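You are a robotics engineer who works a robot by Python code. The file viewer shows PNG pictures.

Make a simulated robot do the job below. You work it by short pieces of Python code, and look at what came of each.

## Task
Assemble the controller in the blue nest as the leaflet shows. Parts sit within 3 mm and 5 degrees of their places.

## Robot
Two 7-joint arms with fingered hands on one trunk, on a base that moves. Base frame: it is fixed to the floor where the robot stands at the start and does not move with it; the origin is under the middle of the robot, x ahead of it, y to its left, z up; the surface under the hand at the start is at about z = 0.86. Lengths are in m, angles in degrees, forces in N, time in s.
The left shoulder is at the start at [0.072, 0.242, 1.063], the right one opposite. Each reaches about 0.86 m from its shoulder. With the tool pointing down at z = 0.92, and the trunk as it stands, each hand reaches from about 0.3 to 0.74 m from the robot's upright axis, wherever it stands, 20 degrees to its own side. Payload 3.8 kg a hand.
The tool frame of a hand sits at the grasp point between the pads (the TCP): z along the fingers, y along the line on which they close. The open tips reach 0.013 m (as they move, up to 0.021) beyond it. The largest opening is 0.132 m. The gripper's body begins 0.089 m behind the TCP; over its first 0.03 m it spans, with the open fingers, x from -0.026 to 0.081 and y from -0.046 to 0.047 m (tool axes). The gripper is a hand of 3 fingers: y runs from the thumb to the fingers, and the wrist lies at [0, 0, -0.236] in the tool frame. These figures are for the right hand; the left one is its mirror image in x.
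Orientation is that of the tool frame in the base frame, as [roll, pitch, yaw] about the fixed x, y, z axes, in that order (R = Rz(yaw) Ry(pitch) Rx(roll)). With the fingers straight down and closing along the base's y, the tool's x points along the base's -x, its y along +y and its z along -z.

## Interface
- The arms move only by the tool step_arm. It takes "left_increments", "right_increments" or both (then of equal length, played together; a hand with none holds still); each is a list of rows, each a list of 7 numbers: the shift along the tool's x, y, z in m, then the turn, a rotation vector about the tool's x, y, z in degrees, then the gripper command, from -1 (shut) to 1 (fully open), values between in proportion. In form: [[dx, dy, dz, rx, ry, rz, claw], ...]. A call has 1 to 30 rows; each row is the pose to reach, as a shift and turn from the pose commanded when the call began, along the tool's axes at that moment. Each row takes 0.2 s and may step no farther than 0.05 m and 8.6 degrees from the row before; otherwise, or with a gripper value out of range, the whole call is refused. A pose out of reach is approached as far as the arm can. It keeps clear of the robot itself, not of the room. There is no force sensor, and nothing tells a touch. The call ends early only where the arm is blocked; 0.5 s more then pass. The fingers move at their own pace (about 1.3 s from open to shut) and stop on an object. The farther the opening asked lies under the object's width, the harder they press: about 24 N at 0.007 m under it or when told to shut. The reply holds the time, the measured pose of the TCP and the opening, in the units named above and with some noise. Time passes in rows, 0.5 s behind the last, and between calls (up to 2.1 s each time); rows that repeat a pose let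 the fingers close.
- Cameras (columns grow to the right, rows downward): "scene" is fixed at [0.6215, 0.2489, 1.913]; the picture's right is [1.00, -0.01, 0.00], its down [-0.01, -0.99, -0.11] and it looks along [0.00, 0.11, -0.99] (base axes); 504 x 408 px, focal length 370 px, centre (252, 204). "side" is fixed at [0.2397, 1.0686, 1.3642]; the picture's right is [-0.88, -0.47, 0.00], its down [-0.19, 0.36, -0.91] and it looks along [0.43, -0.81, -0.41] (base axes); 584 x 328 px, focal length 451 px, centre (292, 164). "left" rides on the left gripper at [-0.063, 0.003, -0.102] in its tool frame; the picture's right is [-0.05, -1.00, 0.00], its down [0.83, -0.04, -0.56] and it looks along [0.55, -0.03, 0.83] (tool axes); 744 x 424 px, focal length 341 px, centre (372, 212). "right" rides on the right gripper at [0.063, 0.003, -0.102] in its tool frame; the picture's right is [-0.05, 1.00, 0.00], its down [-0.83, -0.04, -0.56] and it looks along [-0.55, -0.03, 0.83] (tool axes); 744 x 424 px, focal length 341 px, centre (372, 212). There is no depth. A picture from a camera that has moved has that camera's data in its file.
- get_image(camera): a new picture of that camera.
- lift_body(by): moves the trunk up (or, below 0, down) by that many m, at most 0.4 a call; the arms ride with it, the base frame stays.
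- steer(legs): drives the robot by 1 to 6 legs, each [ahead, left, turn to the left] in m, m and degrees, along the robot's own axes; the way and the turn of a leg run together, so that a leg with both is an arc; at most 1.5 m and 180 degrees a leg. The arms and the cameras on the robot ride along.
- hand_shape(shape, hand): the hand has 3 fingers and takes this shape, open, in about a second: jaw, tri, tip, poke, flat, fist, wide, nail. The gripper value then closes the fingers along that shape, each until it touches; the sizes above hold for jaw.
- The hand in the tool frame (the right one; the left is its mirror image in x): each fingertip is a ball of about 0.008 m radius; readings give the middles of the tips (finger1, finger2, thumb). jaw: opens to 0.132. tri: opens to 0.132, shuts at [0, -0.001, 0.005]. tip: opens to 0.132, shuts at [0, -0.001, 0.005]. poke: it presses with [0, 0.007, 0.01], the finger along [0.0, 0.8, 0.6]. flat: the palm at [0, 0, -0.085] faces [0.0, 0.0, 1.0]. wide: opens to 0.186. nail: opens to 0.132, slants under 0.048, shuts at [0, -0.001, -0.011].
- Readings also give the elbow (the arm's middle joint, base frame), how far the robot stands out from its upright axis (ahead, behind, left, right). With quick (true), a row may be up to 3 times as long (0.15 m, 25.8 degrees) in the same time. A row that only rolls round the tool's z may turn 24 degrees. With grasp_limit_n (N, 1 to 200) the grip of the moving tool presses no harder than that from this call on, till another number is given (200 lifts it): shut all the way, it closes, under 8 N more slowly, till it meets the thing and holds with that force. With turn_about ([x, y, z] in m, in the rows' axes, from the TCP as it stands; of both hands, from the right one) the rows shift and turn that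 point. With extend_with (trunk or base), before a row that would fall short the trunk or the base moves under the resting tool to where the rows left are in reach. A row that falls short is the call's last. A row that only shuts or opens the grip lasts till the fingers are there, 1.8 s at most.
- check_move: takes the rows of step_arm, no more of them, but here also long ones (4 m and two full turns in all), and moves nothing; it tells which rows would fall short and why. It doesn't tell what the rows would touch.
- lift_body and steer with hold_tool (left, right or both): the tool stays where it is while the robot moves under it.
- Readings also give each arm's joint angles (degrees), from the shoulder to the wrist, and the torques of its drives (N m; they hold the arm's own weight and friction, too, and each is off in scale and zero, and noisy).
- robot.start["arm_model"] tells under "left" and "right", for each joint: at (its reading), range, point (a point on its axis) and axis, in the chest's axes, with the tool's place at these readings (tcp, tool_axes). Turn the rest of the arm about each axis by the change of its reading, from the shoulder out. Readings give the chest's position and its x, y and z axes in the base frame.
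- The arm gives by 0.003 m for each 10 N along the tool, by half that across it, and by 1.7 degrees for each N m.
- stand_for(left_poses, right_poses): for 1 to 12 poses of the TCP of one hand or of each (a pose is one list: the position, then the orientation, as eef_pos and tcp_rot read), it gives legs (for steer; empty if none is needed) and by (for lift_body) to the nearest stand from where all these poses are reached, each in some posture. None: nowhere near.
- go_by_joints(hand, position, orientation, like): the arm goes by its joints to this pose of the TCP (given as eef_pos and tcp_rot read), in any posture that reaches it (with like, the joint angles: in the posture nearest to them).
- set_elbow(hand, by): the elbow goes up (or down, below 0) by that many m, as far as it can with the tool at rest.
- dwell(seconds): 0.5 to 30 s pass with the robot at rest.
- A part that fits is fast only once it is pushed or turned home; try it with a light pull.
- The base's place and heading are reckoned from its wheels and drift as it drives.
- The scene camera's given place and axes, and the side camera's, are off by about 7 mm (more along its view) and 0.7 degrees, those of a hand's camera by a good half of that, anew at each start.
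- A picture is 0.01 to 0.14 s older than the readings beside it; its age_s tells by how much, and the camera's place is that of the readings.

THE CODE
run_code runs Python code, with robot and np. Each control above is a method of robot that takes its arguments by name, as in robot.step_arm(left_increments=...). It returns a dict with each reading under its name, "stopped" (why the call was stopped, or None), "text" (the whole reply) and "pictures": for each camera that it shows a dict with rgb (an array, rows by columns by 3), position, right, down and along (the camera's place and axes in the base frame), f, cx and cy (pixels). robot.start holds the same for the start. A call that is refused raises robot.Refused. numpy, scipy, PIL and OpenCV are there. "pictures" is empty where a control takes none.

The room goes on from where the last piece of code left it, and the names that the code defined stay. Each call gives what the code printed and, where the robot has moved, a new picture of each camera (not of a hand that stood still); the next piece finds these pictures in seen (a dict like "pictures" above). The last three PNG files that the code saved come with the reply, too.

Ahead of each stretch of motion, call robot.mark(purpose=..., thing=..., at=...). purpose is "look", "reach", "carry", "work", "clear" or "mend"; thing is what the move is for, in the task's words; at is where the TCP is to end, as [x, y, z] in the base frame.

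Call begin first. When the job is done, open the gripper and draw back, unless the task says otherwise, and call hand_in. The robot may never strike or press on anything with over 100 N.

Request:
begin()

```text
The code runs in /workdir/runs/start0.
time_s: 0.0
left_eef_pos: [0.3024, 0.3195, 1.1491]
left_tcp_rot: [-180.0, 0.0, -179.9]
left_finger_gap: 0.132
left_shape: jaw
left_fingertips: [[-0.0121, 0.0743, 0.0048], [0.0123, 0.0746, 0.0048], [-0.0002, -0.0751, 0.0036]]
left_joint angles: [38.0, 122.6, 34.4, 110.4, -41.1, 113.8, -40.8]
left_joint torques: [4.04, 8.84, 3.94, -3.53, 0.04, -0.07, -0.04]
left_elbow: [0.1166, 0.5076, 1.2458]
right_eef_pos: [0.3721, -0.0016, 1.1136]
right_tcp_rot: [-180.0, 0.1, -180.0]
right_finger_gap: 0.1322
right_shape: jaw
right_fingertips: [[0.0118, 0.074, 0.0046], [-0.0126, 0.0738, 0.0053], [-0.0007, -0.0758, 0.0045]]
right_joint angles: [133.4, 40.0, -50.7, 98.1, 116.6, -115.2, 8.4]
right_joint torques: [13.86, 2.93, 4.76, -1.88, 0.06, 0.14, 0.02]
right_elbow: [0.3834, -0.2663, 1.2122]
trunk travel left (down, up): [-0.375, 0.107]
robot x, y, heading: [0.0019, 0.001, 0.2]
stands out: [0.455, 0.28, 0.583, 0.33]
chest position: [0.0414, -0.0009, 1.0732]
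chest axes: [[0.8929, 0.0, -0.4503], [0.0, 1.0, 0.0], [0.4503, 0.0, 0.8929]]
at 0 s; pictures: scene, right, left, side
```

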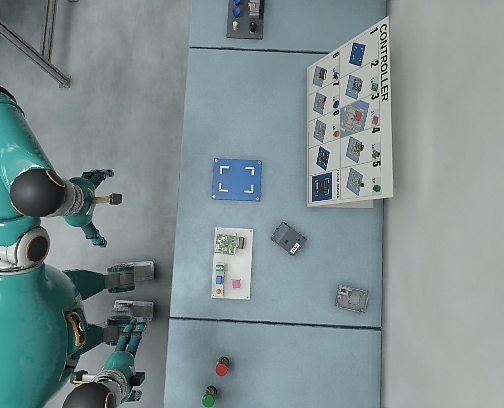

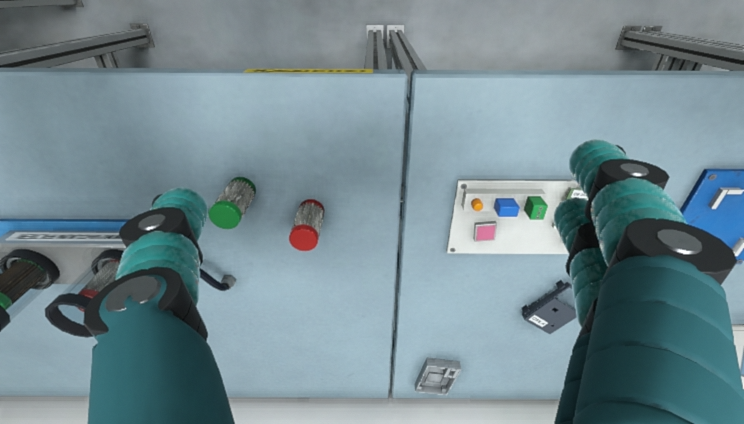

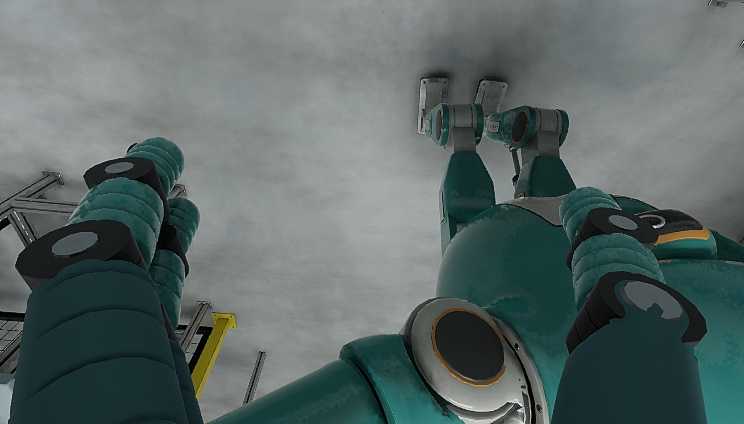

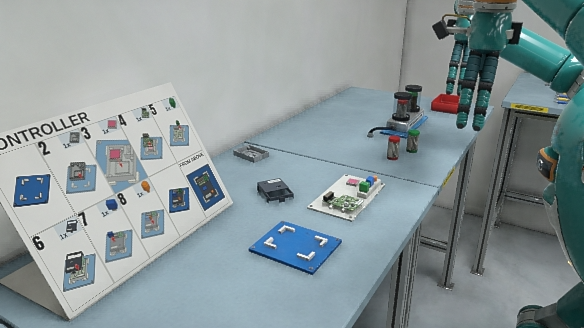

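```python
from PIL import Image
import cv2, os
print(os.getcwd())
print(robot.start.keys())
P=robot.start['pictures']
for k,v in P.items():
    print(k,{a:(b if a!='rgb' else b.shape) for a,b in v.items()})
def crop(img,box,s,name):
    x0,y0,x1,y1=box
    c=img[y0:y1,x0:x1]
    c=cv2.resize(c,None,fx=s,fy=s,interpolation=cv2.INTER_CUBIC)
    Image.fromarray(c).save(name)
    return c
crop(P['side']['rgb'],(0,70,250,328),5,'a.png')
c=crop(P['scene']['rgb'],(295,10,405,215),7,'b.png'); Image.fromarray(np.rot90(c)).save('b.png')
crop(P['scene']['rgb'],(195,145,385,325),6,'c.png')
print(robot.start['text'])
print(robot.start['arm_model'])
```

```text
/workdir/runs/start0
dict_keys(['stopped', 'text', 'time_s', 'left_eef_pos', 'left_tcp_rot', 'left_finger_gap', 'left_shape', 'left_fingertips', 'left_joint angles', 'left_joint torques', 'left_elbow', 'right_eef_pos', 'right_tcp_rot', 'right_finger_gap', 'right_shape', 'right_fingertips', 'right_joint angles', 'right_joint torques', 'right_elbow', 'trunk travel left (down, up)', 'robot x, y, heading', 'stands out', 'chest position', 'chest axes', 'pictures', 'arm_model'])
scene {'position': array([0.6215, 0.2489, 1.913 ]), 'right': array([ 0.9999, -0.0133,  0.    ]), 'down': array([-0.0132, -0.994 , -0.1084]), 'along': array([ 0.0014,  0.1084, -0.9941]), 'f': 369.9, 'cx': 252.0, 'cy': 204.0, 'age_s': 0.035, 'rgb': (408, 504, 3)}
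right {'position': array([0.3086, 0.002 , 1.216 ]), 'right': array([ 0.0511,  0.9987, -0.001 ]), 'down': array([ 0.831 , -0.042 ,  0.5547]), 'along': array([ 0.5539, -0.0292, -0.832 ]), 'f': 341.3, 'cx': 372.0, 'cy': 212.0, 'age_s': 0.042, 'rgb': (424, 744, 3)}
left {'position': array([0.3638, 0.3224, 1.2506]), 'right': array([ 0.0504, -0.9987, -0.0021]), 'down': array([-0.831 , -0.0431,  0.5546]), 'along': array([-0.5541, -0.0262, -0.8321]), 'f': 341.3, 'cx': 372.0, 'cy': 212.0, 'age_s': 0.028, 'rgb': (424, 744, 3)}
side {'position': array([0.2397, 1.0686, 1.3642]), 'right': array([-0.8835, -0.4685,  0.    ]), 'down': array([-0.1905,  0.3593, -0.9136]), 'along': array([ 0.428 , -0.8071, -0.4067]), 'f': 450.6, 'cx': 292.0, 'cy': 164.0, 'age_s': 0.026, 'rgb': (328, 584, 3)}
time_s: 0.0
left_eef_pos: [0.3024, 0.3195, 1.1491]
left_tcp_rot: [-180.0, 0.0, -179.9]
left_finger_gap: 0.132
left_shape: jaw
left_fingertips: [[-0.0121, 0.0743, 0.0048], [0.0123, 0.0746, 0.0048], [-0.0002, -0.0751, 0.0036]]
left_joint angles: [38.0, 122.6, 34.4, 110.4, -41.1, 113.8, -40.8]
left_joint torques: [4.04, 8.84, 3.94, -3.53, 0.04, -0.07, -0.04]
left_elbow: [0.1166, 0.5076, 1.2458]
right_eef_pos: [0.3721, -0.0016, 1.1136]
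right_tcp_rot: [-180.0, 0.1, -180.0]
right_finger_gap: 0.1322
right_shape: jaw
right_fingertips: [[0.0118, 0.074, 0.0046], [-0.0126, 0.0738, 0.0053], [-0.0007, -0.0758, 0.0045]]
right_joint angles: [133.4, 40.0, -50.7, 98.1, 116.6, -115.2, 8.4]
right_joint torques: [13.86, 2.93, 4.76, -1.88, 0.06, 0.14, 0.02]
right_elbow: [0.3834, -0.2663, 1.2122]
trunk travel left (down, up): [-0.375, 0.107]
robot x, y, heading: [0.0019, 0.001, 0.2]
stands out: [0.455, 0.28, 0.583, 0.33]
chest position: [0.0414, -0.0009, 1.0732]
chest axes: [[0.8929, 0.0, -0.4503], [0.0, 1.0, 0.0], [0.4503, 0.0, 0.8929]]
{'left': {'at': [38.02, 122.58, 34.41, 110.35, -41.07, 113.81, -40.76], 'range': [[-66.0, 170.0], [-23.0, 147.0], [-147.0, 147.0], [2.0, 144.0], [-164.0, 164.0], [-115.0, 115.0], [-172.0, 172.0]], 'point': [[0.02, 0.1739, 0.0], [0.0326, 0.2416, 0.0041], [0.0168, 0.3247, 0.051], [-0.0108, 0.5062, 0.1856], [0.0214, 0.4598, 0.2677], [0.0925, 0.3195, 0.3951], [0.1173, 0.3195, 0.346]], 'axis': [[0.0, -0.9553, -0.2955], [0.7878, -0.182, 0.5884], [0.1635, -0.8593, -0.4847], [0.9351, 0.2915, -0.2015], [-0.3516, 0.6929, -0.6295], [0.6761, 0.6531, 0.3412], [-0.4505, -0.0001, 0.8928]], 'slides': [False, False, False, False, False, False, False], 'tcp': [0.199, 0.3195, 0.1841], 'tool_axes': [[-0.8928, -0.0001, -0.4505], [-0.0002, 1.0, 0.0], [0.4505, 0.0001, -0.8928]]}, 'right': {'at': [133.42, 39.98, -50.69, 98.09, 116.58, -115.17, 8.42], 'range': [[-66.0, 170.0], [-23.0, 147.0], [-147.0, 147.0], [2.0, 144.0], [-164.0, 164.0], [-115.0, 115.0], [-172.0, 172.0]], 'point': [[0.02, -0.1739, 0.0], [0.0348, -0.2327, 0.0329], [0.0996, -0.2504, 0.1025], [0.2443, -0.2657, 0.2776], [0.2335, -0.1821, 0.3309], [0.1708, -0.0009, 0.3956], [0.1955, -0.0009, 0.3465]], 'axis': [[0.0, -0.9553, 0.2955], [0.6874, -0.2146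, -0.6939], [0.6696, -0.1827, 0.7199], [-0.7101, -0.4417, 0.5484], [-0.3098, 0.8953, 0.32], [0.8832, 0.1464, 0.4456], [0.4504, 0.0, -0.8928]], 'slides': [False, False, False, False, False, False, False], 'tcp': [0.2772, -0.0009, 0.1846], 'tool_axes': [[-0.8928, 0.0, -0.4504], [0.0, 1.0, 0.0], [0.4504, 0.0, -0.8928]]}}
at 0 s; pictures: a.png, b.png, c.png
```

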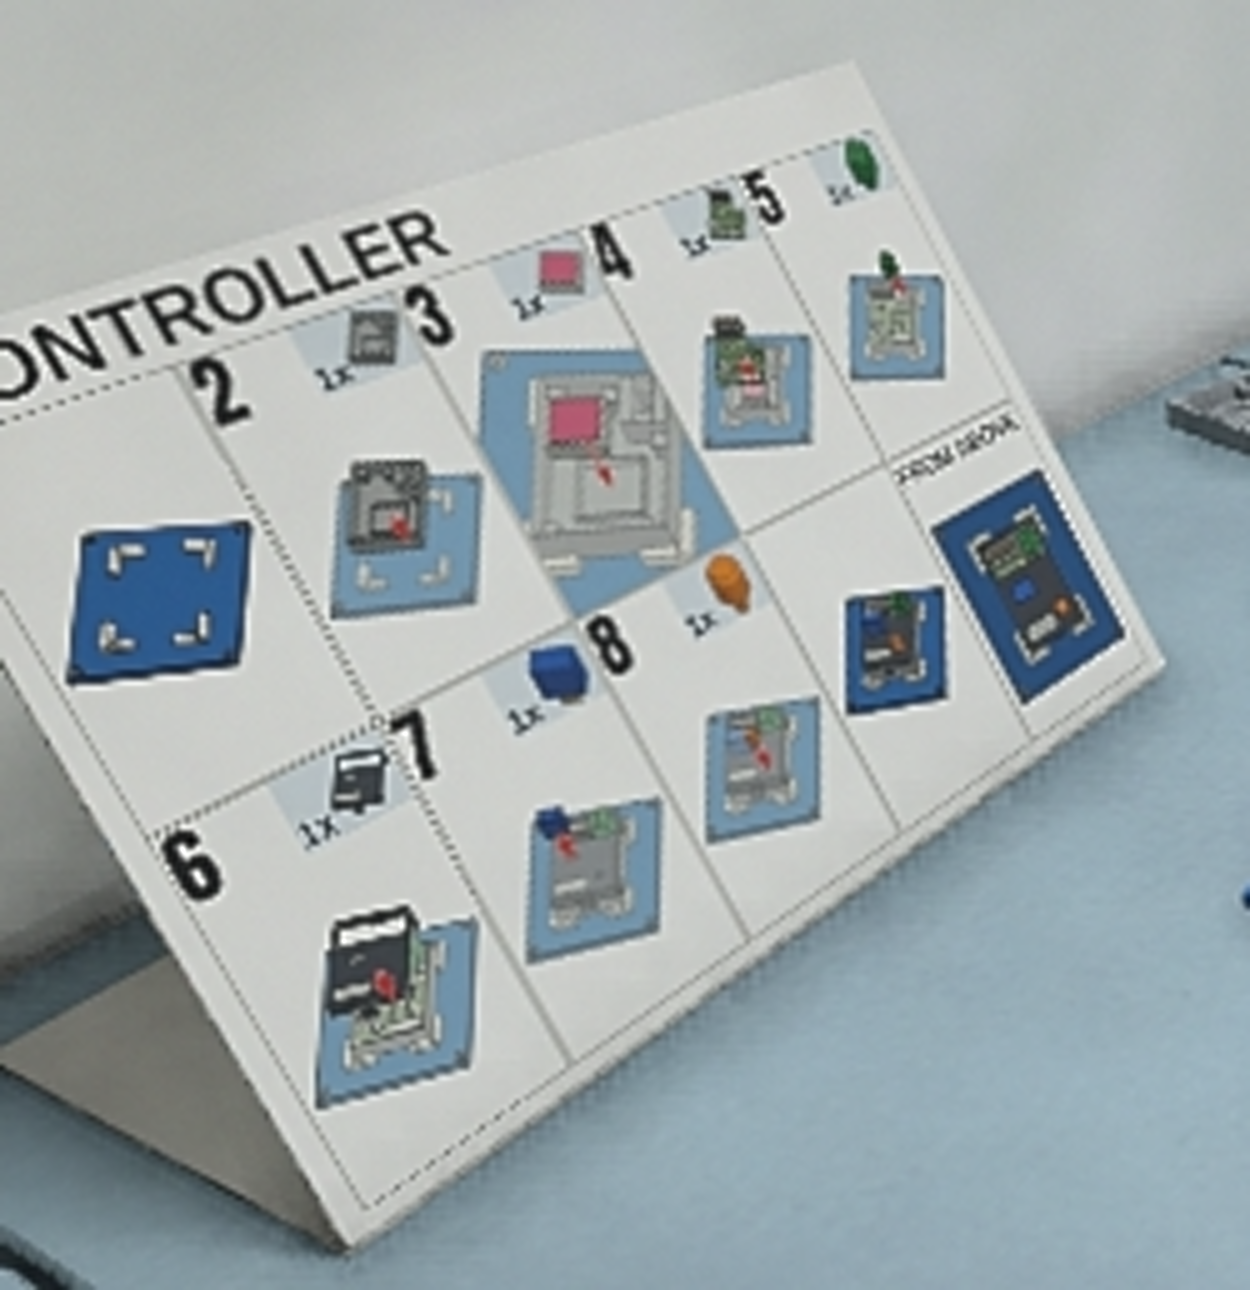

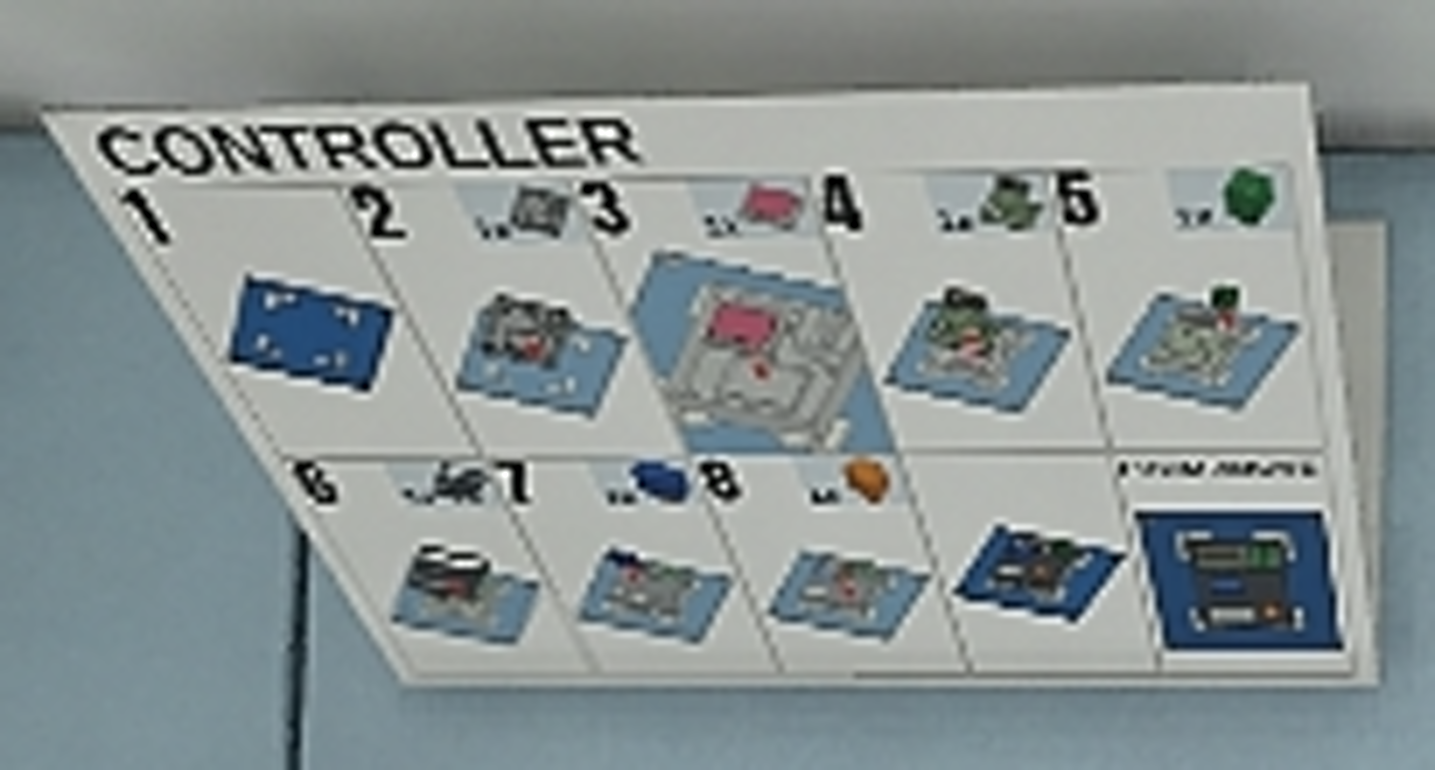

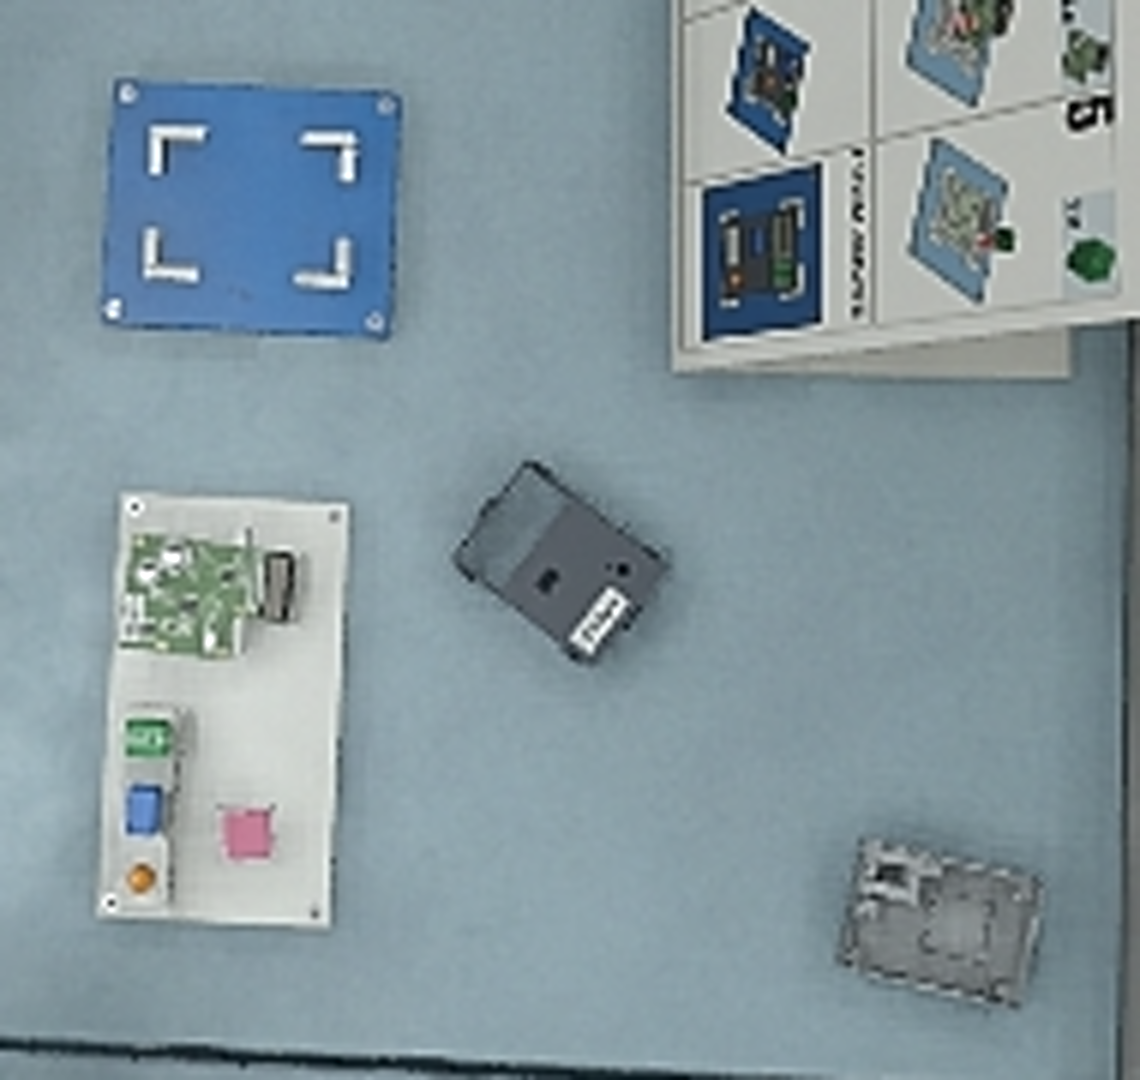

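```python
def avgpic(cam,n=8):
    ims=[];
    for i in range(n):
        r=robot.get_image(camera=cam)
        p=r['pictures'][cam]; ims.append(p['rgb'].astype(np.float32))
    q=dict(p); q['rgb']=np.clip(np.mean(ims,0),0,255).astype(np.uint8); q['f32']=np.mean(ims,0)
    return q
S0=avgpic('scene',10); D0=avgpic('side',10); R0=avgpic('right',6)
def crop(img,box,s,name,interp=cv2.INTER_LANCZOS4):
    x0,y0,x1,y1=box
    c=img[y0:y1,x0:x1]
    c=cv2.resize(c,None,fx=s,fy=s,interpolation=interp)
    if name: Image.fromarray(c).save(name)
    return c
crop(D0['rgb'],(220,130,400,290),7,'a.png')
crop(R0['rgb'],(400,150,744,410),4,'b.png')
crop(S0['rgb'],(195,145,385,325),6,'c.png')
```

```text
at 0 s; pictures: a.png, b.png, c.png
```

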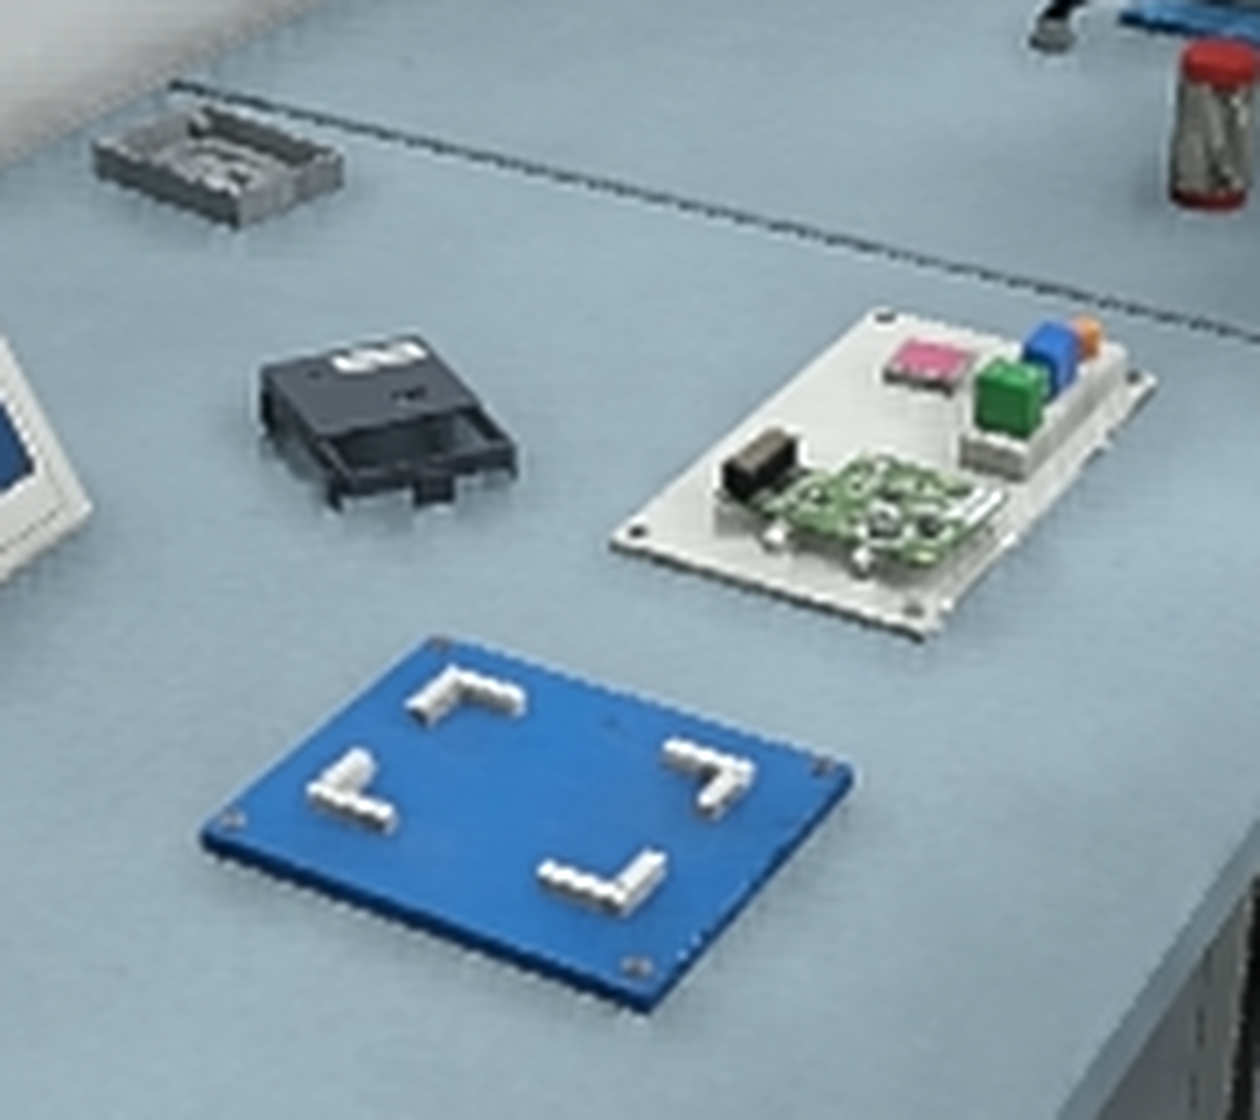

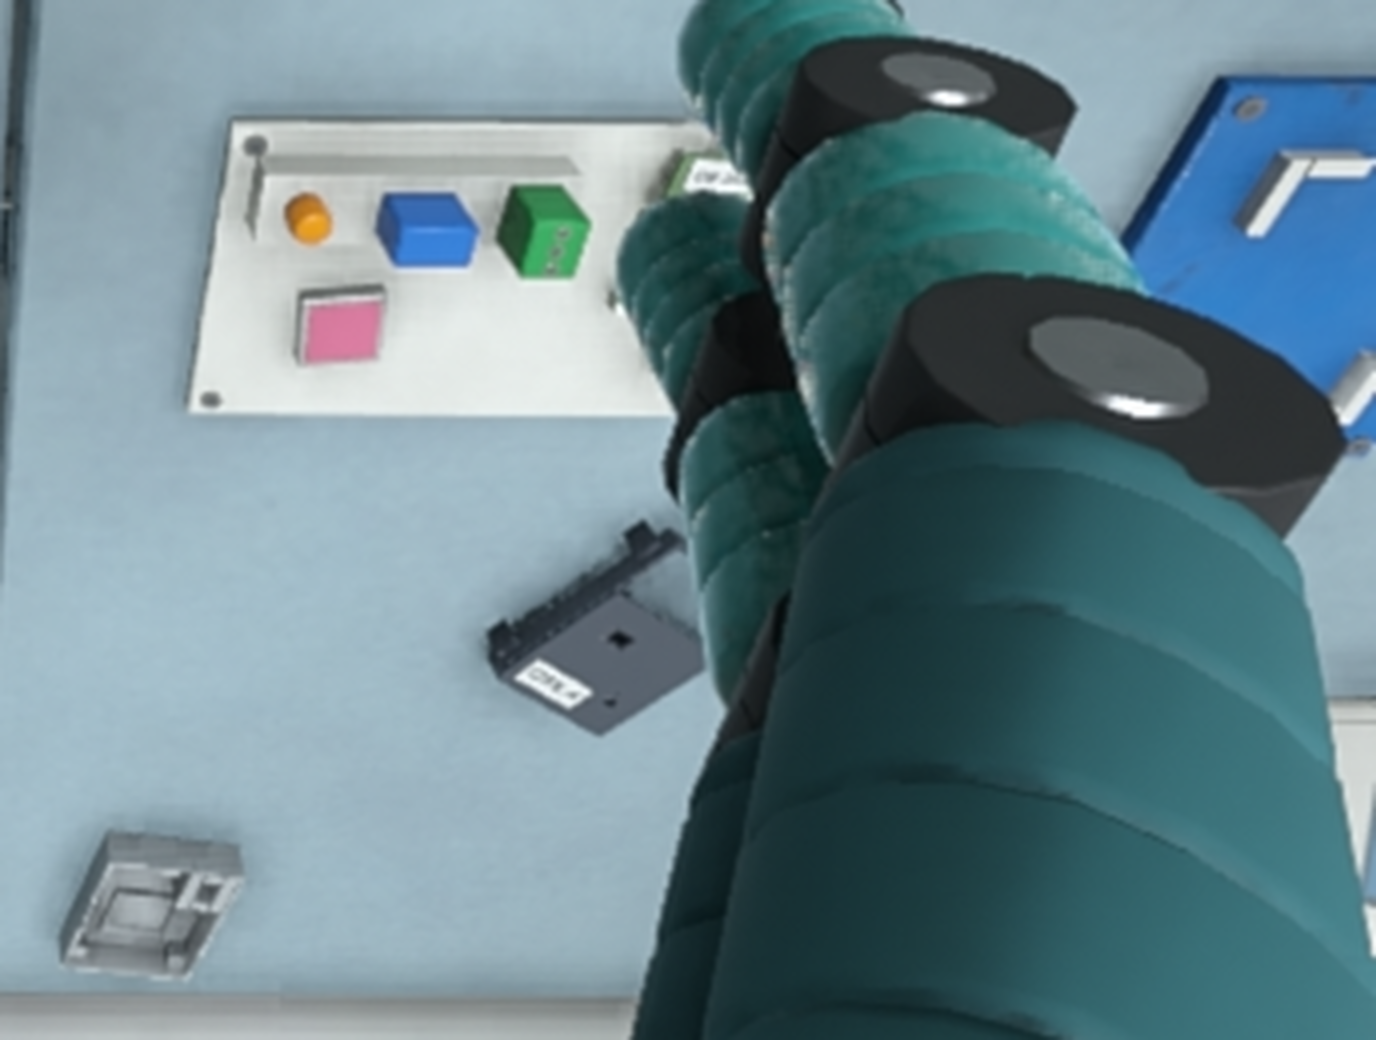

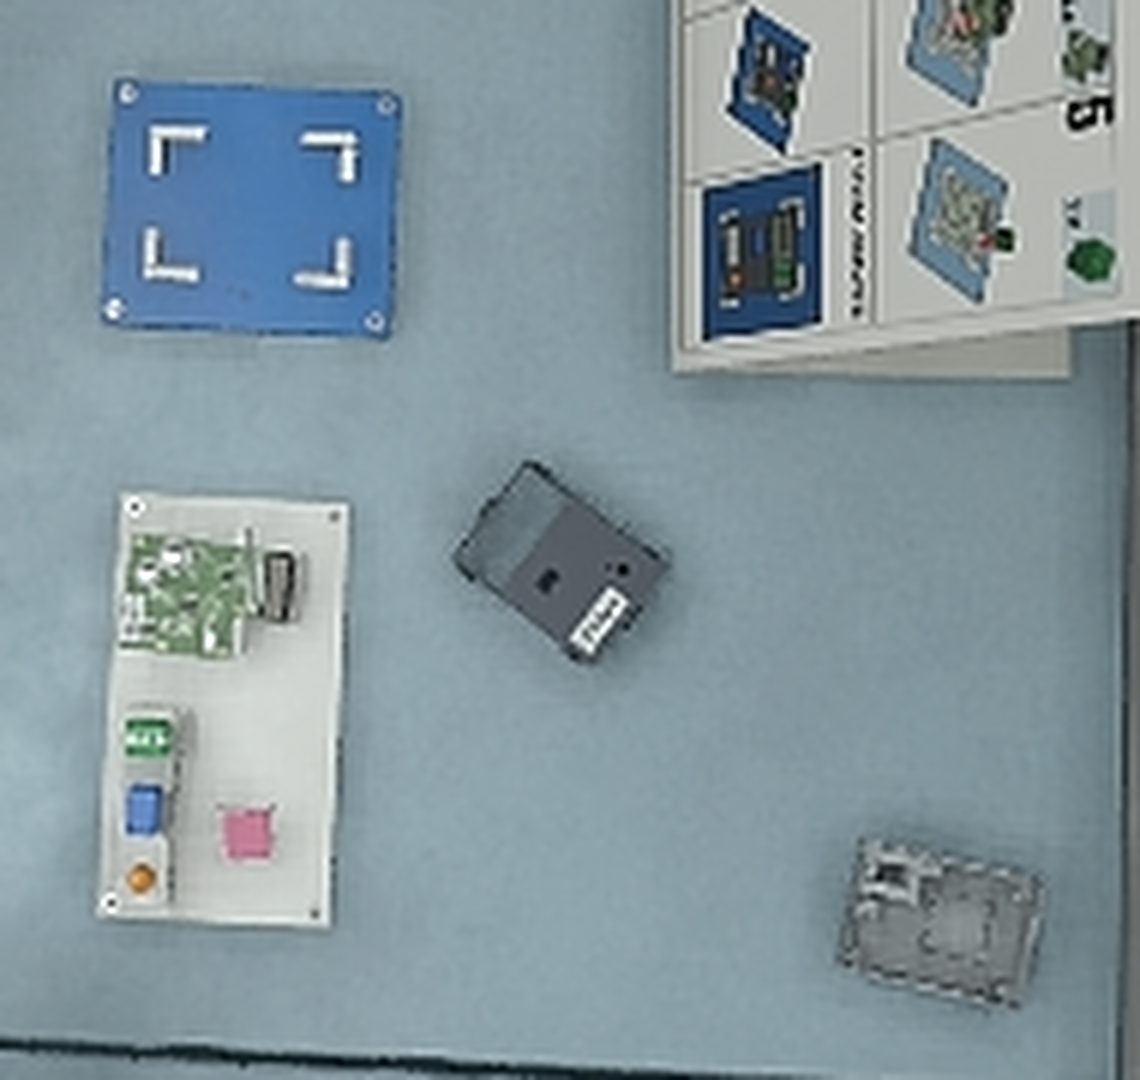

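```python
from scipy.spatial.transform import Rotation as Rot
def ray(p,u,v):
    d=p['along']+p['right']*(u-p['cx'])/p['f']+p['down']*(v-p['cy'])/p['f']
    return np.array(p['position'],float),d/np.linalg.norm(d)
def onz(p,u,v,z):
    o,d=ray(p,u,v); return o+d*(z-o[2])/d[2]
def proj(p,X):
    d=np.asarray(X,float)-p['position']
    z=d@p['along']
    return np.stack([p['cx']+p['f']*(d@p['right'])/z,p['cy']+p['f']*(d@p['down'])/z],-1)
def tri(obs):
    A=np.zeros((3,3));b=np.zeros(3)
    for p,u,v in obs:
        o,d=ray(p,u,v);M=np.eye(3)-np.outer(d,d);A+=M;b+=M@o
    X=np.linalg.solve(A,b)
    return X,[np.round(proj(p,X)-[u,v],1) for p,u,v in obs]
np.set_printoptions(precision=4,suppress=True,linewidth=150)
sc=lambda x,y:(S0,195+x/6,145+y/6)
sd=lambda x,y:(D0,220+x/7,130+y/7)
rr=lambda x,y:(R0,400+x/4,150+y/4)
for n,o in dict(n1=[sc(127,93),sd(637,966)],n2=[sc(386,104),sd(230,820)],n3=[sc(375,320),sd(440,643)],n4=[sc(114,309),sd(822,765),rr(1249,107)],
   t1=[sc(134,507),sd(912,609)],t2=[sc(334,516),sd(637,531)],t3=[sc(314,913),sd(884,317),rr(210,399)],t4=[sc(110,903),sd(1134,377),rr(255,146)],
   pink=[sc(248,833),sd(930,357),rr(340,330)],orange=[sc(141,879),sd(1084,325),rr(311,226)],blue=[sc(143,809),sd(1052,335),rr(432,248)],green=[sc(148,737),sd(1010,372),rr(557,252)],
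   hole=[sc(546,580),sd(410,394),rr(620,638)],hole2=[sc(622,569),sd(317,374),rr(610,702)]).items():
    print(n,*tri(o))
for n,xy in dict(b1=(862,838),b2=(1044,876),b3=(1020,1006),b4=(837,962)).items():
    print(n,onz(*sc(*xy),0.875))
```

```text
n1 [0.5175 0.4855 0.8783] [array([-1.8,  0.8]), array([-3.1, -0.1])]
n2 [0.6412 0.4785 0.878 ] [array([-1.5,  0.9]), array([-2.6, -0.2])]
n3 [0.6343 0.3752 0.8795] [array([-1.6,  0.8]), array([-2.4, -0.2])]
n4 [0.5108 0.3798 0.8742] [array([-1.7,  1.8]), array([-2.4,  1.5]), array([3.3, 2.1])]
t1 [0.5202 0.2895 0.8773] [array([-1.8,  0.7]), array([-2.5,  0. ])]
t2 [0.6139 0.284  0.8769] [array([-1.6,  0.7]), array([-2.2, -0.1])]
t3 [0.6035 0.0972 0.8722] [array([-1.1,  2.7]), array([-1.4,  1. ]), array([3.9, 0.7])]
t4 [0.5091 0.1027 0.8721] [array([-1.4,  2.8]), array([-1.7,  1.2]), array([4.5, 0.9])]
pink [0.573  0.1339 0.8784] [array([-1.4,  2.9]), array([-1.8,  1.3]), array([4.3, 1.2])]
orange [0.5247 0.1155 0.8932] [array([-1.7,  3. ]), array([-1.8,  1.6]), array([4.8, 1.7])]
blue [0.5267 0.1471 0.9025] [array([-1.6,  3.1]), array([-2.2,  1.5]), array([5.4, 1.2])]
green [0.5294 0.1804 0.9032] [array([-1.5,  2.5]), array([-2.1,  1.4]), array([4.4, 1.2])]
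hole [0.7135 0.2497 0.8841] [array([-0.8,  1.9]), array([-1.4,  0.8]), array([2.7, 0.7])]
hole2 [0.748  0.2538 0.8854] [array([-0.9,  2.1]), array([-1.7,  0.7]), array([2.7, 0.8])]
b1 [0.8589 0.1352 0.875 ]
b2 [0.9417 0.117  0.875 ]
b3 [0.928 0.059 0.875]
b4 [0.8454 0.0797 0.875 ]
at 0 s; pictures: none, as the robot has not moved
```

```python
def Rdown(psi,tilt=0):
    # psi: turn about base z from the start orientation; tilt>0 leans fingers toward the camera's look direction
    return (Rot.from_euler('z',psi,degrees=True)*Rot.from_matrix(np.diag([-1,1,-1.]))*Rot.from_euler('y',-tilt,degrees=True))
def pose(p,psi,tilt=0): return list(map(float,p))+[float(a) for a in Rdown(psi,tilt).as_euler('xyz',degrees=True)]
for name,ps in dict(
  A=[pose([0.893,0.098,0.875],77),pose([0.893,0.098,0.97],77),pose([0.575,0.43,0.885],-93),pose([0.575,0.43,0.97],-93),pose([0.575,0.43,0.885],-3),pose([0.525,0.115,0.885],-3),pose([0.525,0.115,0.885],87),pose([0.72,0.26,0.885],52)],
  B=[pose([0.893,0.098,0.875],-13),pose([0.893,0.098,0.97],-13),pose([0.575,0.43,0.885],177),pose([0.575,0.43,0.885],-3),pose([0.525,0.115,0.885],-3),pose([0.72,0.26,0.885],142)]).items():
    for h in ['right','left']:
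        r=robot.stand_for(**{h+'_poses':ps}); print(name,h,r['text'])
# leaflet rectification
def rect(img,pts,W,H):
    M=cv2.getPerspectiveTransform(np.float32(pts)-0.5,np.float32([[0,0],[W,0],[W,H],[0,H]]))
    return cv2.warpPerspective(img,M,(W,H),flags=cv2.INTER_LANCZOS4)
crop(S0['rgb'],(295,10,405,215),5,'b.png')
crop(S0['rgb'],(0,100,260,408),3,'c.png')
```

```text
A right legs: [[0.15, 0.225, 0.0], [0.0, 0.0, 30.0]]
by: -0.1
A left legs: [[0.15, 0.225, 0.0], [0.0, 0.0, -60.0]]
by: -0.1
B right legs: [[0.15, 0.225, 0.0], [0.0, 0.0, 30.0]]
by: -0.1
B left legs: [[0.3, -0.3, 0.0], [0.0, 0.0, -30.0]]
by: 0.1
at 0 s; pictures: scene, side, b.png, c.png
```

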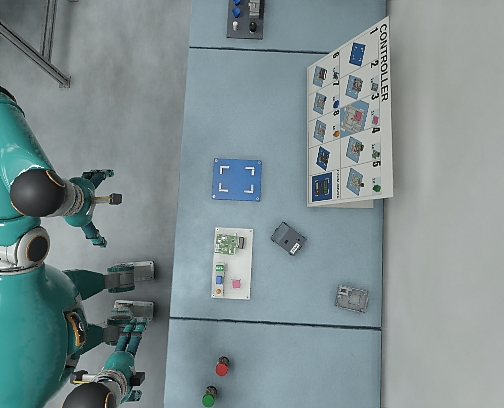

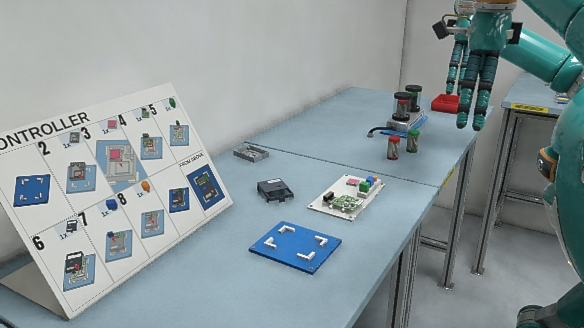

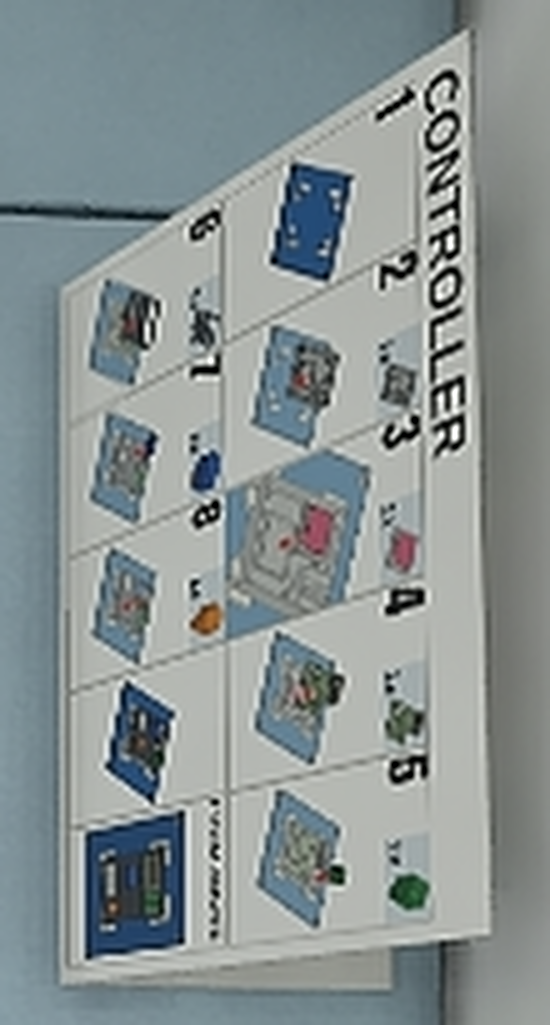

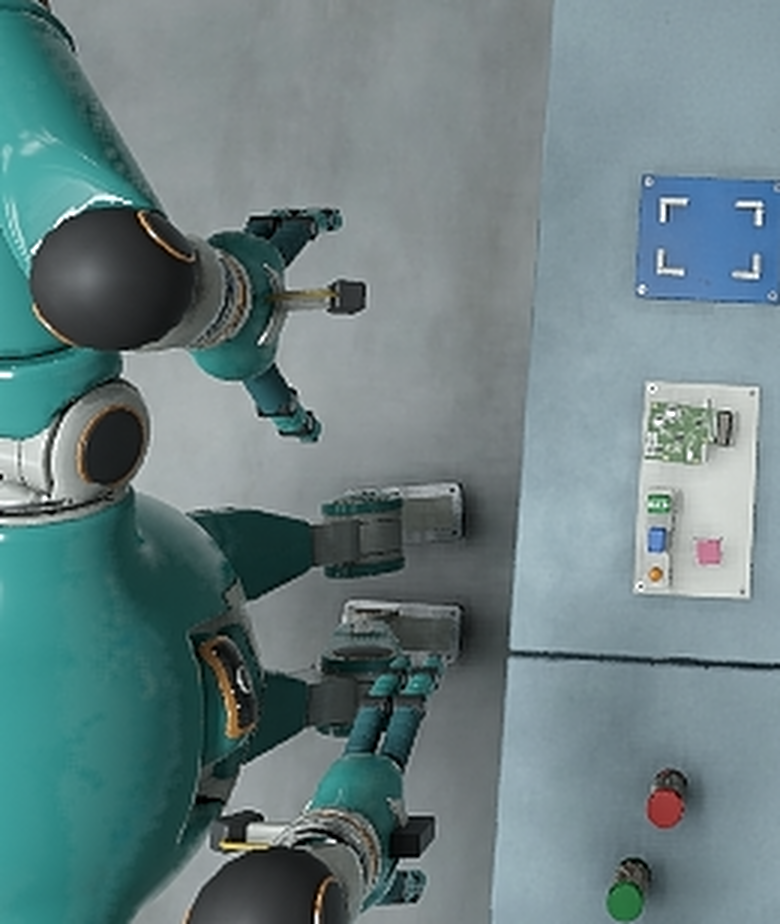

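```python
from scipy.optimize import least_squares
AM=robot.start['arm_model']
def fk_chest(h,q):
    m=AM[h]; R=np.eye(3); t=np.zeros(3); pts=[]
    for i in range(7):
        a=np.array(m['axis'][i]);a=a/np.linalg.norm(a);p=np.array(m['point'][i])
        Ri=Rot.from_rotvec(a*np.radians(q[i]-m['at'][i])).as_matrix()
        pts.append(R@p+t)
        t=R@(p-Ri@p)+t; R=R@Ri
    return R@np.array(m['tcp'])+t, R@np.array(m['tool_axes']).T, np.array(pts)
def fk(h,q,cp,cR):
    p,R,pts=fk_chest(h,q); return cp+cR@p,cR@R,cp+pts@cR.T
st=robot.start
cp0=np.array(st['chest position']);cR0=np.array(st['chest axes']).T
print(fk('right',st['right_joint angles'],cp0,cR0))
def ik(h,p,R,q0,cp,cR,w=0.0003):
    rg=np.array(AM[h]['range']);q0=np.clip(q0,rg[:,0]+.1,rg[:,1]-.1)
    def f(q):
        P,RR,_=fk(h,q,cp,cR)
        return np.r_[(P-p)*10,Rot.from_matrix(RR@R.T).as_rotvec()*2,w*(q-q0)*0.3]
    s=least_squares(f,q0,bounds=(rg[:,0],rg[:,1]))
    return s.x,np.linalg.norm(s.fun[:3])/10,np.degrees(np.linalg.norm(s.fun[3:6])/2)
def path_ik(h,wps,q0,cp,cR,n=6):
    q=np.array(q0,float)
    for (p0,s0),(p1,s1) in zip(wps[:-1],wps[1:]):
        worst=0
        for t in np.linspace(0,1,n+1)[1:]:
            q,e,ea=ik(h,np.array(p0)*(1-t)+np.array(p1)*t,Rdown(s0*(1-t)+s1*t).as_matrix(),q,cp,cR); worst=max(worst,e)
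        print(p1,s1,np.round(q),round(worst,4),round(ea,1),fk(h,q,cp,cR)[2][3].round(2))
for stand in [(0.16,0.40)]:
    cp=cp0+[stand[0],stand[1],0]
    p0=np.array(st['right_eef_pos'])+[stand[0],stand[1],0]
    print(stand)
    path_ik('right',[(p0,0),([0.893,0.098,0.95],77),([0.893,0.098,0.875],77),([0.575,0.43,0.93],-93),([0.575,0.43,0.88],-93),([0.573,0.134,0.88],-3),([0.575,0.43,0.88],-3),([0.72,0.26,0.88],142),([0.525,0.115,0.88],87)],st['right_joint angles'],cp,cR0)
```

```text
(array([ 0.3721, -0.0021,  1.1131]), array([[-1.    , -0.0002, -0.0003],
       [-0.0002,  1.    , -0.0007],
       [ 0.0003, -0.0007, -1.    ]]), array([[ 0.0593, -0.1748,  1.0642],
       [ 0.0873, -0.2336,  1.0869],
       [ 0.1765, -0.2513,  1.1198],
       [ 0.3846, -0.2667,  1.211 ],
       [ 0.399 , -0.1831,  1.2634],
       [ 0.3722, -0.0019,  1.3494],
       [ 0.3721, -0.0019,  1.2944]]))
(0.16, 0.4)
[0.893, 0.098, 0.95] 77 [ 123.   38.  -84.   11.   98.  -94. -167.] 0.0141 4.8 [0.57 0.13 1.14]
[0.893, 0.098, 0.875] 77 [ 117.   36.  -89.   11.  104.  -88. -167.] 0.0133 3.7 [0.57 0.13 1.1 ]
[0.575, 0.43, 0.93] -93 [ 149.   39. -104.  104.  121.  -68.   87.] 0.0 0.0 [0.52 0.15 1.26]
[0.575, 0.43, 0.88] -93 [ 145.   37. -107.  106.  116.  -62.   89.] 0.0 0.0 [0.53 0.16 1.24]
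[0.573, 0.134, 0.88] -3 [ 138.   90. -111.  127.  103.  -73.  -28.] 0.0 0.0 [ 0.4 -0.1  1.2]
[0.575, 0.43, 0.88] -3 [ 140.   38. -100.  106.  112.  -68.    2.] 0.0 0.0 [0.54 0.15 1.22]
[0.72, 0.26, 0.88] 142 [ 107.   55.  -65.   90.   90.  -96. -172.] 0.002 1.0 [0.54 0.02 1.09]
[0.525, 0.115, 0.88] 87 [  94.   99.  -61.  137.  101.  -84. -115.] 0.0 0.0 [ 0.36 -0.13  1.14]
at 0 s; pictures: none, as the robot has not moved
```

```python
for stand in [(0.16,0.30,0),(0.16,0.34,0)]:
    Rz=Rot.from_euler('z',stand[2],degrees=True).as_matrix()
    cp=Rz@cp0+[stand[0],stand[1],0]; cR=Rz@cR0
    p0=Rz@np.array(st['right_eef_pos'])+[stand[0],stand[1],0]
    print(stand)
    path_ik('right',[(p0,stand[2]),([0.893,0.098,0.95],-193),([0.893,0.098,0.875],-193),([0.575,0.43,0.93],-3),([0.575,0.43,0.88],-3),([0.573,0.134,0.88],-3),([0.575,0.43,0.88],-3),([0.72,0.26,0.88],142),([0.525,0.115,0.88],87),([0.525,0.115,0.88],-93)],st['right_joint angles'],cp,cR)
    path_ik('right',[(p0,stand[2]),([0.893,0.098,0.95],-13),([0.893,0.098,0.875],-13),([0.575,0.43,0.93],177),([0.575,0.43,0.88],177),([0.573,0.134,0.88],87)],st['right_joint angles'],cp,cR)
print(tri([(S0,389.5,16.5),(D0,-100,100)])[0] if False else '')
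# leaflet corners
print('bottom near (small y)',tri([(S0,307.3,207),(D0,233,202.5)]))
print('top (small y)',tri([(S0,393.5,197.3),(D0,171,82.5)]))
print('bottom (large y)',tri([(S0,306.7,67.5),(D0,69,319.5)]))
```

```text
(0.16, 0.3, 0)
[0.893, 0.098, 0.95] -193 [125.  30. -85.  11. 100. -94. 111.] 0.013 4.4 [0.57 0.08 1.14]
[0.893, 0.098, 0.875] -193 [119.  28. -89.  11. 104. -88. 111.] 0.0122 3.3 [0.57 0.08 1.1 ]
[0.575, 0.43, 0.93] -3 [129.  22. -75.  85. 102. -91.   5.] 0.0 0.0 [0.56 0.13 1.15]
[0.575, 0.43, 0.88] -3 [125.  21. -78.  87.  98. -87.   6.] 0.0 0.0 [0.56 0.13 1.13]
[0.573, 0.134, 0.88] -3 [113.  73. -76. 126.  99. -85.  -9.] 0.0 0.0 [ 0.48 -0.15  1.14]
[0.575, 0.43, 0.88] -3 [125.  21. -78.  87.  98. -87.   6.] 0.0 0.0 [0.56 0.13 1.13]
[0.72, 0.26, 0.88] 142 [ 116.   42.  -74.   80.   94.  -91. -168.] 0.0 0.0 [0.57 0.   1.11]
[0.525, 0.115, 0.88] 87 [110.  79. -72. 137.  99. -85. -94.] 0.0 0.0 [ 0.46 -0.18  1.14]
[0.525, 0.115, 0.88] -93 [116.  80. -79. 137. 100. -82.  85.] 0.0 0.0 [ 0.46 -0.17  1.15]
[0.893, 0.098, 0.95] -13 [125.  30. -83.  11.  98. -94. -69.] 0.013 4.4 [0.57 0.08 1.14]
[0.893, 0.098, 0.875] -13 [119.  28. -89.  11. 104. -88. -69.] 0.0122 3.3 [0.57 0.08 1.1 ]
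[0.575, 0.43, 0.93] 177 [ 119.   18.  -61.   86.   90. -103. -172.] 0.002 1.0 [0.56 0.14 1.1 ]
[0.575, 0.43, 0.88] 177 [ 118.   19.  -69.   88.   90.  -95. -172.] 0.0019 0.8 [0.57 0.13 1.09]
[0.573, 0.134, 0.88] 87 [103.  71. -63. 126.  96. -92. -98.] 0.0 0.0 [ 0.49 -0.15  1.1 ]
(0.16, 0.34, 0)
[0.893, 0.098, 0.95] -193 [124.  33. -85.  11. 100. -94. 108.] 0.0127 4.3 [0.57 0.1  1.14]
[0.893, 0.098, 0.875] -193 [118.  31. -89.  11. 104. -88. 108.] 0.0119 3.2 [0.57 0.1  1.1 ]
[0.575, 0.43, 0.93] -3 [127.  29. -75.  94. 102. -91.   6.] 0.0 0.0 [0.56 0.13 1.15]
[0.575, 0.43, 0.88] -3 [123.  28. -78.  95.  98. -87.   7.] 0.0 0.0 [0.57 0.13 1.13]
[0.573, 0.134, 0.88] -3 [111.  81. -76. 127.  99. -85. -15.] 0.0 0.0 [ 0.45 -0.14  1.14]
[0.575, 0.43, 0.88] -3 [124.  28. -78.  95.  98. -87.   7.] 0.0 0.0 [0.57 0.13 1.13]
[0.72, 0.26, 0.88] 142 [ 114.   48.  -74.   85.   95.  -91. -169.] 0.0 0.0 [0.56 0.01 1.11]
[0.525, 0.115, 0.88] 87 [ 107.   88.  -72.  138.  100.  -84. -102.] 0.0 0.0 [ 0.42 -0.16  1.14]
[0.525, 0.115, 0.88] -93 [112.  88. -78. 138. 100. -82.  77.] 0.0 0.0 [ 0.42 -0.16  1.15]
[0.893, 0.098, 0.95] -13 [124.  33. -83.  11.  98. -94. -72.] 0.0127 4.3 [0.57 0.1  1.14]
[0.893, 0.098, 0.875] -13 [118.  31. -89.  11. 104. -88. -72.] 0.0119 3.2 [0.57 0.1  1.1 ]
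[0.575, 0.43, 0.93] 177 [ 116.   23.  -59.   93.   90. -106. -172.] 0.0002 0.1 [0.57 0.14 1.09]
[0.575, 0.43, 0.88] 177 [ 115.   25.  -68.   95.   90.  -97. -172.] 0.0002 0.1 [0.57 0.13 1.08]
[0.573, 0.134, 0.88] 87 [  99.   78.  -60.  127.   97.  -92. -104.] 0.0 0.0 [ 0.46 -0.14  1.1 ]

bottom near (small y) (array([0.7751, 0.3493, 0.8759]), [array([-1.2,  0.8]), array([-1.8, -0.2])])
top (small y) (array([0.9227, 0.3432, 1.1299]), [array([-0.9,  0.7]), array([-1.1, -0.3])])
bottom (large y) (array([0.7873, 0.7625, 0.8728]), [array([-0.8,  0.8]), array([-2.1, -0.3])])
at 0 s; pictures: none, as the robot has not moved
```

```python
def cur_from(r,h='right'):
    return np.array(r[h+'_eef_pos']),Rot.from_euler('xyz',r[h+'_tcp_rot'],degrees=True)
def vcheck(stand,wps):
    p0,R0_=cur_from(st)
    Rs=Rot.from_euler('z',stand[2],degrees=True); rows=[]
    prev=(p0,0)
    for p,psi in wps:
        pl=Rs.inv().apply(np.array(p)-[stand[0],stand[1],0]); ps=psi-stand[2]
        n=max(1,int(np.ceil(abs(ps-prev[1])/110)))
        for k in range(1,n+1):
            t=k/n; pp=prev[0]*(1-t)+pl*t; s=prev[1]*(1-t)+ps*t
            rows.append([*map(float,R0_.inv().apply(pp-p0)),0,0,float(-s),1])
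        prev=(pl,ps)
    try: return robot.check_move(right_increments=rows)['text']
    except robot.Refused as e: return str(e)
for stand in [(0.15,0.25,20),(0.15,0.20,25),(0.16,0.16,25),(0.16,0.2,30)]:
    print(stand)
    print(' H',vcheck(stand,[([0.893,0.098,0.95],-193),([0.893,0.098,0.875],-193),([0.893,0.098,0.93],-193),([0.575,0.43,0.93],-3),([0.575,0.43,0.88],-3)]))
    print(' H2',vcheck(stand,[([0.893,0.098,0.95],-13),([0.893,0.098,0.875],-13),([0.893,0.098,0.93],-13),([0.575,0.43,0.93],177),([0.575,0.43,0.88],177)]))
    print(' T',vcheck(stand,[([0.575,0.43,0.93],-3),([0.573,0.134,0.88],-3),([0.525,0.115,0.89],-3),([0.525,0.115,0.89],87),([0.525,0.18,0.89],87),([0.575,0.43,0.93],87),([0.575,0.43,0.93],-93),([0.525,0.115,0.89],-93)]))
    print(' C',vcheck(stand,[([0.575,0.43,0.93],-3),([0.72,0.26,0.88],142),([0.575,0.43,0.93],-3)]))
```

```text
(0.15, 0.25, 20)
 H every row is in reach
right fingertips at the last pose, as now bent (base frame): [[0.478, 0.097, 0.876], [0.5, 0.088, 0.876], [0.431, -0.045, 0.877]]
 H2 every row is in reach
right fingertips at the last pose, as now bent (base frame): [[0.442, -0.048, 0.876], [0.42, -0.039, 0.876], [0.489, 0.094, 0.877]]
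 T right hand would fall short: row 3, 4, 5, 9 (row 3: joint 4 at its end (1 is at the shoulder); short by 0.022 m and 0.0 degrees; another posture of the arm reaches the last pose; with extend_with the robot looks for a place from which the rows are in reach)
right fingertips at the last pose, as now bent (base frame): [[0.378, -0.272, 0.886], [0.369, -0.294, 0.886], [0.236, -0.225, 0.887]]
 C every row is in reach
right fingertips at the last pose, as now bent (base frame): [[0.478, 0.097, 0.926], [0.5, 0.088, 0.926], [0.431, -0.045, 0.927]]
(0.15, 0.2, 25)
 H every row is in reach
right fingertips at the last pose, as now bent (base frame): [[0.506, 0.1, 0.876], [0.527, 0.089, 0.876], [0.446, -0.037, 0.877]]
 H2 every row is in reach
right fingertips at the last pose, as now bent (base frame): [[0.458, -0.041, 0.876], [0.436, -0.03, 0.876], [0.517, 0.096, 0.877]]
 T right hand would fall short: row 3, 4, 5, 9 (row 3: joint 4, 6 at its end (1 is at the shoulder); short by 0.019 m and 0.0 degrees; another posture of the arm reaches the last pose; with extend_with the robot looks for a place from which the rows are in reach)
right fingertips at the last pose, as now bent (base frame): [[0.374, -0.259, 0.886], [0.363, -0.28, 0.886], [0.237, -0.2, 0.887]]
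 C every row is in reach
right fingertips at the last pose, as now bent (base frame): [[0.506, 0.1, 0.926], [0.527, 0.089, 0.926], [0.447, -0.037, 0.927]]
(0.16, 0.16, 25)
 H every row is in reach
right fingertips at the last pose, as now bent (base frame): [[0.514, 0.141, 0.876], [0.535, 0.13, 0.876], [0.454, 0.004, 0.877]]
 H2 every row is in reach
right fingertips at the last pose, as now bent (base frame): [[0.465, -0.001, 0.876], [0.444, 0.01, 0.876], [0.525, 0.136, 0.877]]
 T right hand would fall short: row 3, 4, 9 (row 3: joint 4, 6 at its end (1 is at the shoulder); short by 0.01 m and 0.0 degrees; another posture of the arm reaches the last pose; with extend_with the robot looks for a place from which the rows are in reach)
right fingertips at the last pose, as now bent (base frame): [[0.382, -0.218, 0.886], [0.371, -0.24, 0.886], [0.245, -0.159, 0.887]]
 C every row is in reach
right fingertips at the last pose, as now bent (base frame): [[0.514, 0.141, 0.926], [0.535, 0.13, 0.926], [0.454, 0.004, 0.927]]
(0.16, 0.2, 30)
 H every row is in reach
right fingertips at the last pose, as now bent (base frame): [[0.504, 0.061, 0.876], [0.524, 0.048, 0.876], [0.433, -0.071, 0.877]]
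 H2 every row is in reach
right fingertips at the last pose, as now bent (base frame): [[0.443, -0.076, 0.876], [0.423, -0.063, 0.876], [0.515, 0.055, 0.877]]
 T right hand would fall short: row 3, 4, 5, 9 (row 3: joint 4 at its end (1 is at the shoulder); short by 0.051 m and 0.0 degrees; the last pose is in reach with the trunk moved by -0.1 m; with extend_with the robot looks for a place from which the rows are in reach)
right fingertips at the last pose, as now bent (base frame): [[0.341, -0.286, 0.886], [0.328, -0.306, 0.886], [0.21, -0.215, 0.887]]
 C every row is in reach
right fingertips at the last pose, as now bent (base frame): [[0.504, 0.061, 0.926], [0.524, 0.048, 0.926], [0.433, -0.071, 0.927]]
at 0 s; pictures: scene, side
```

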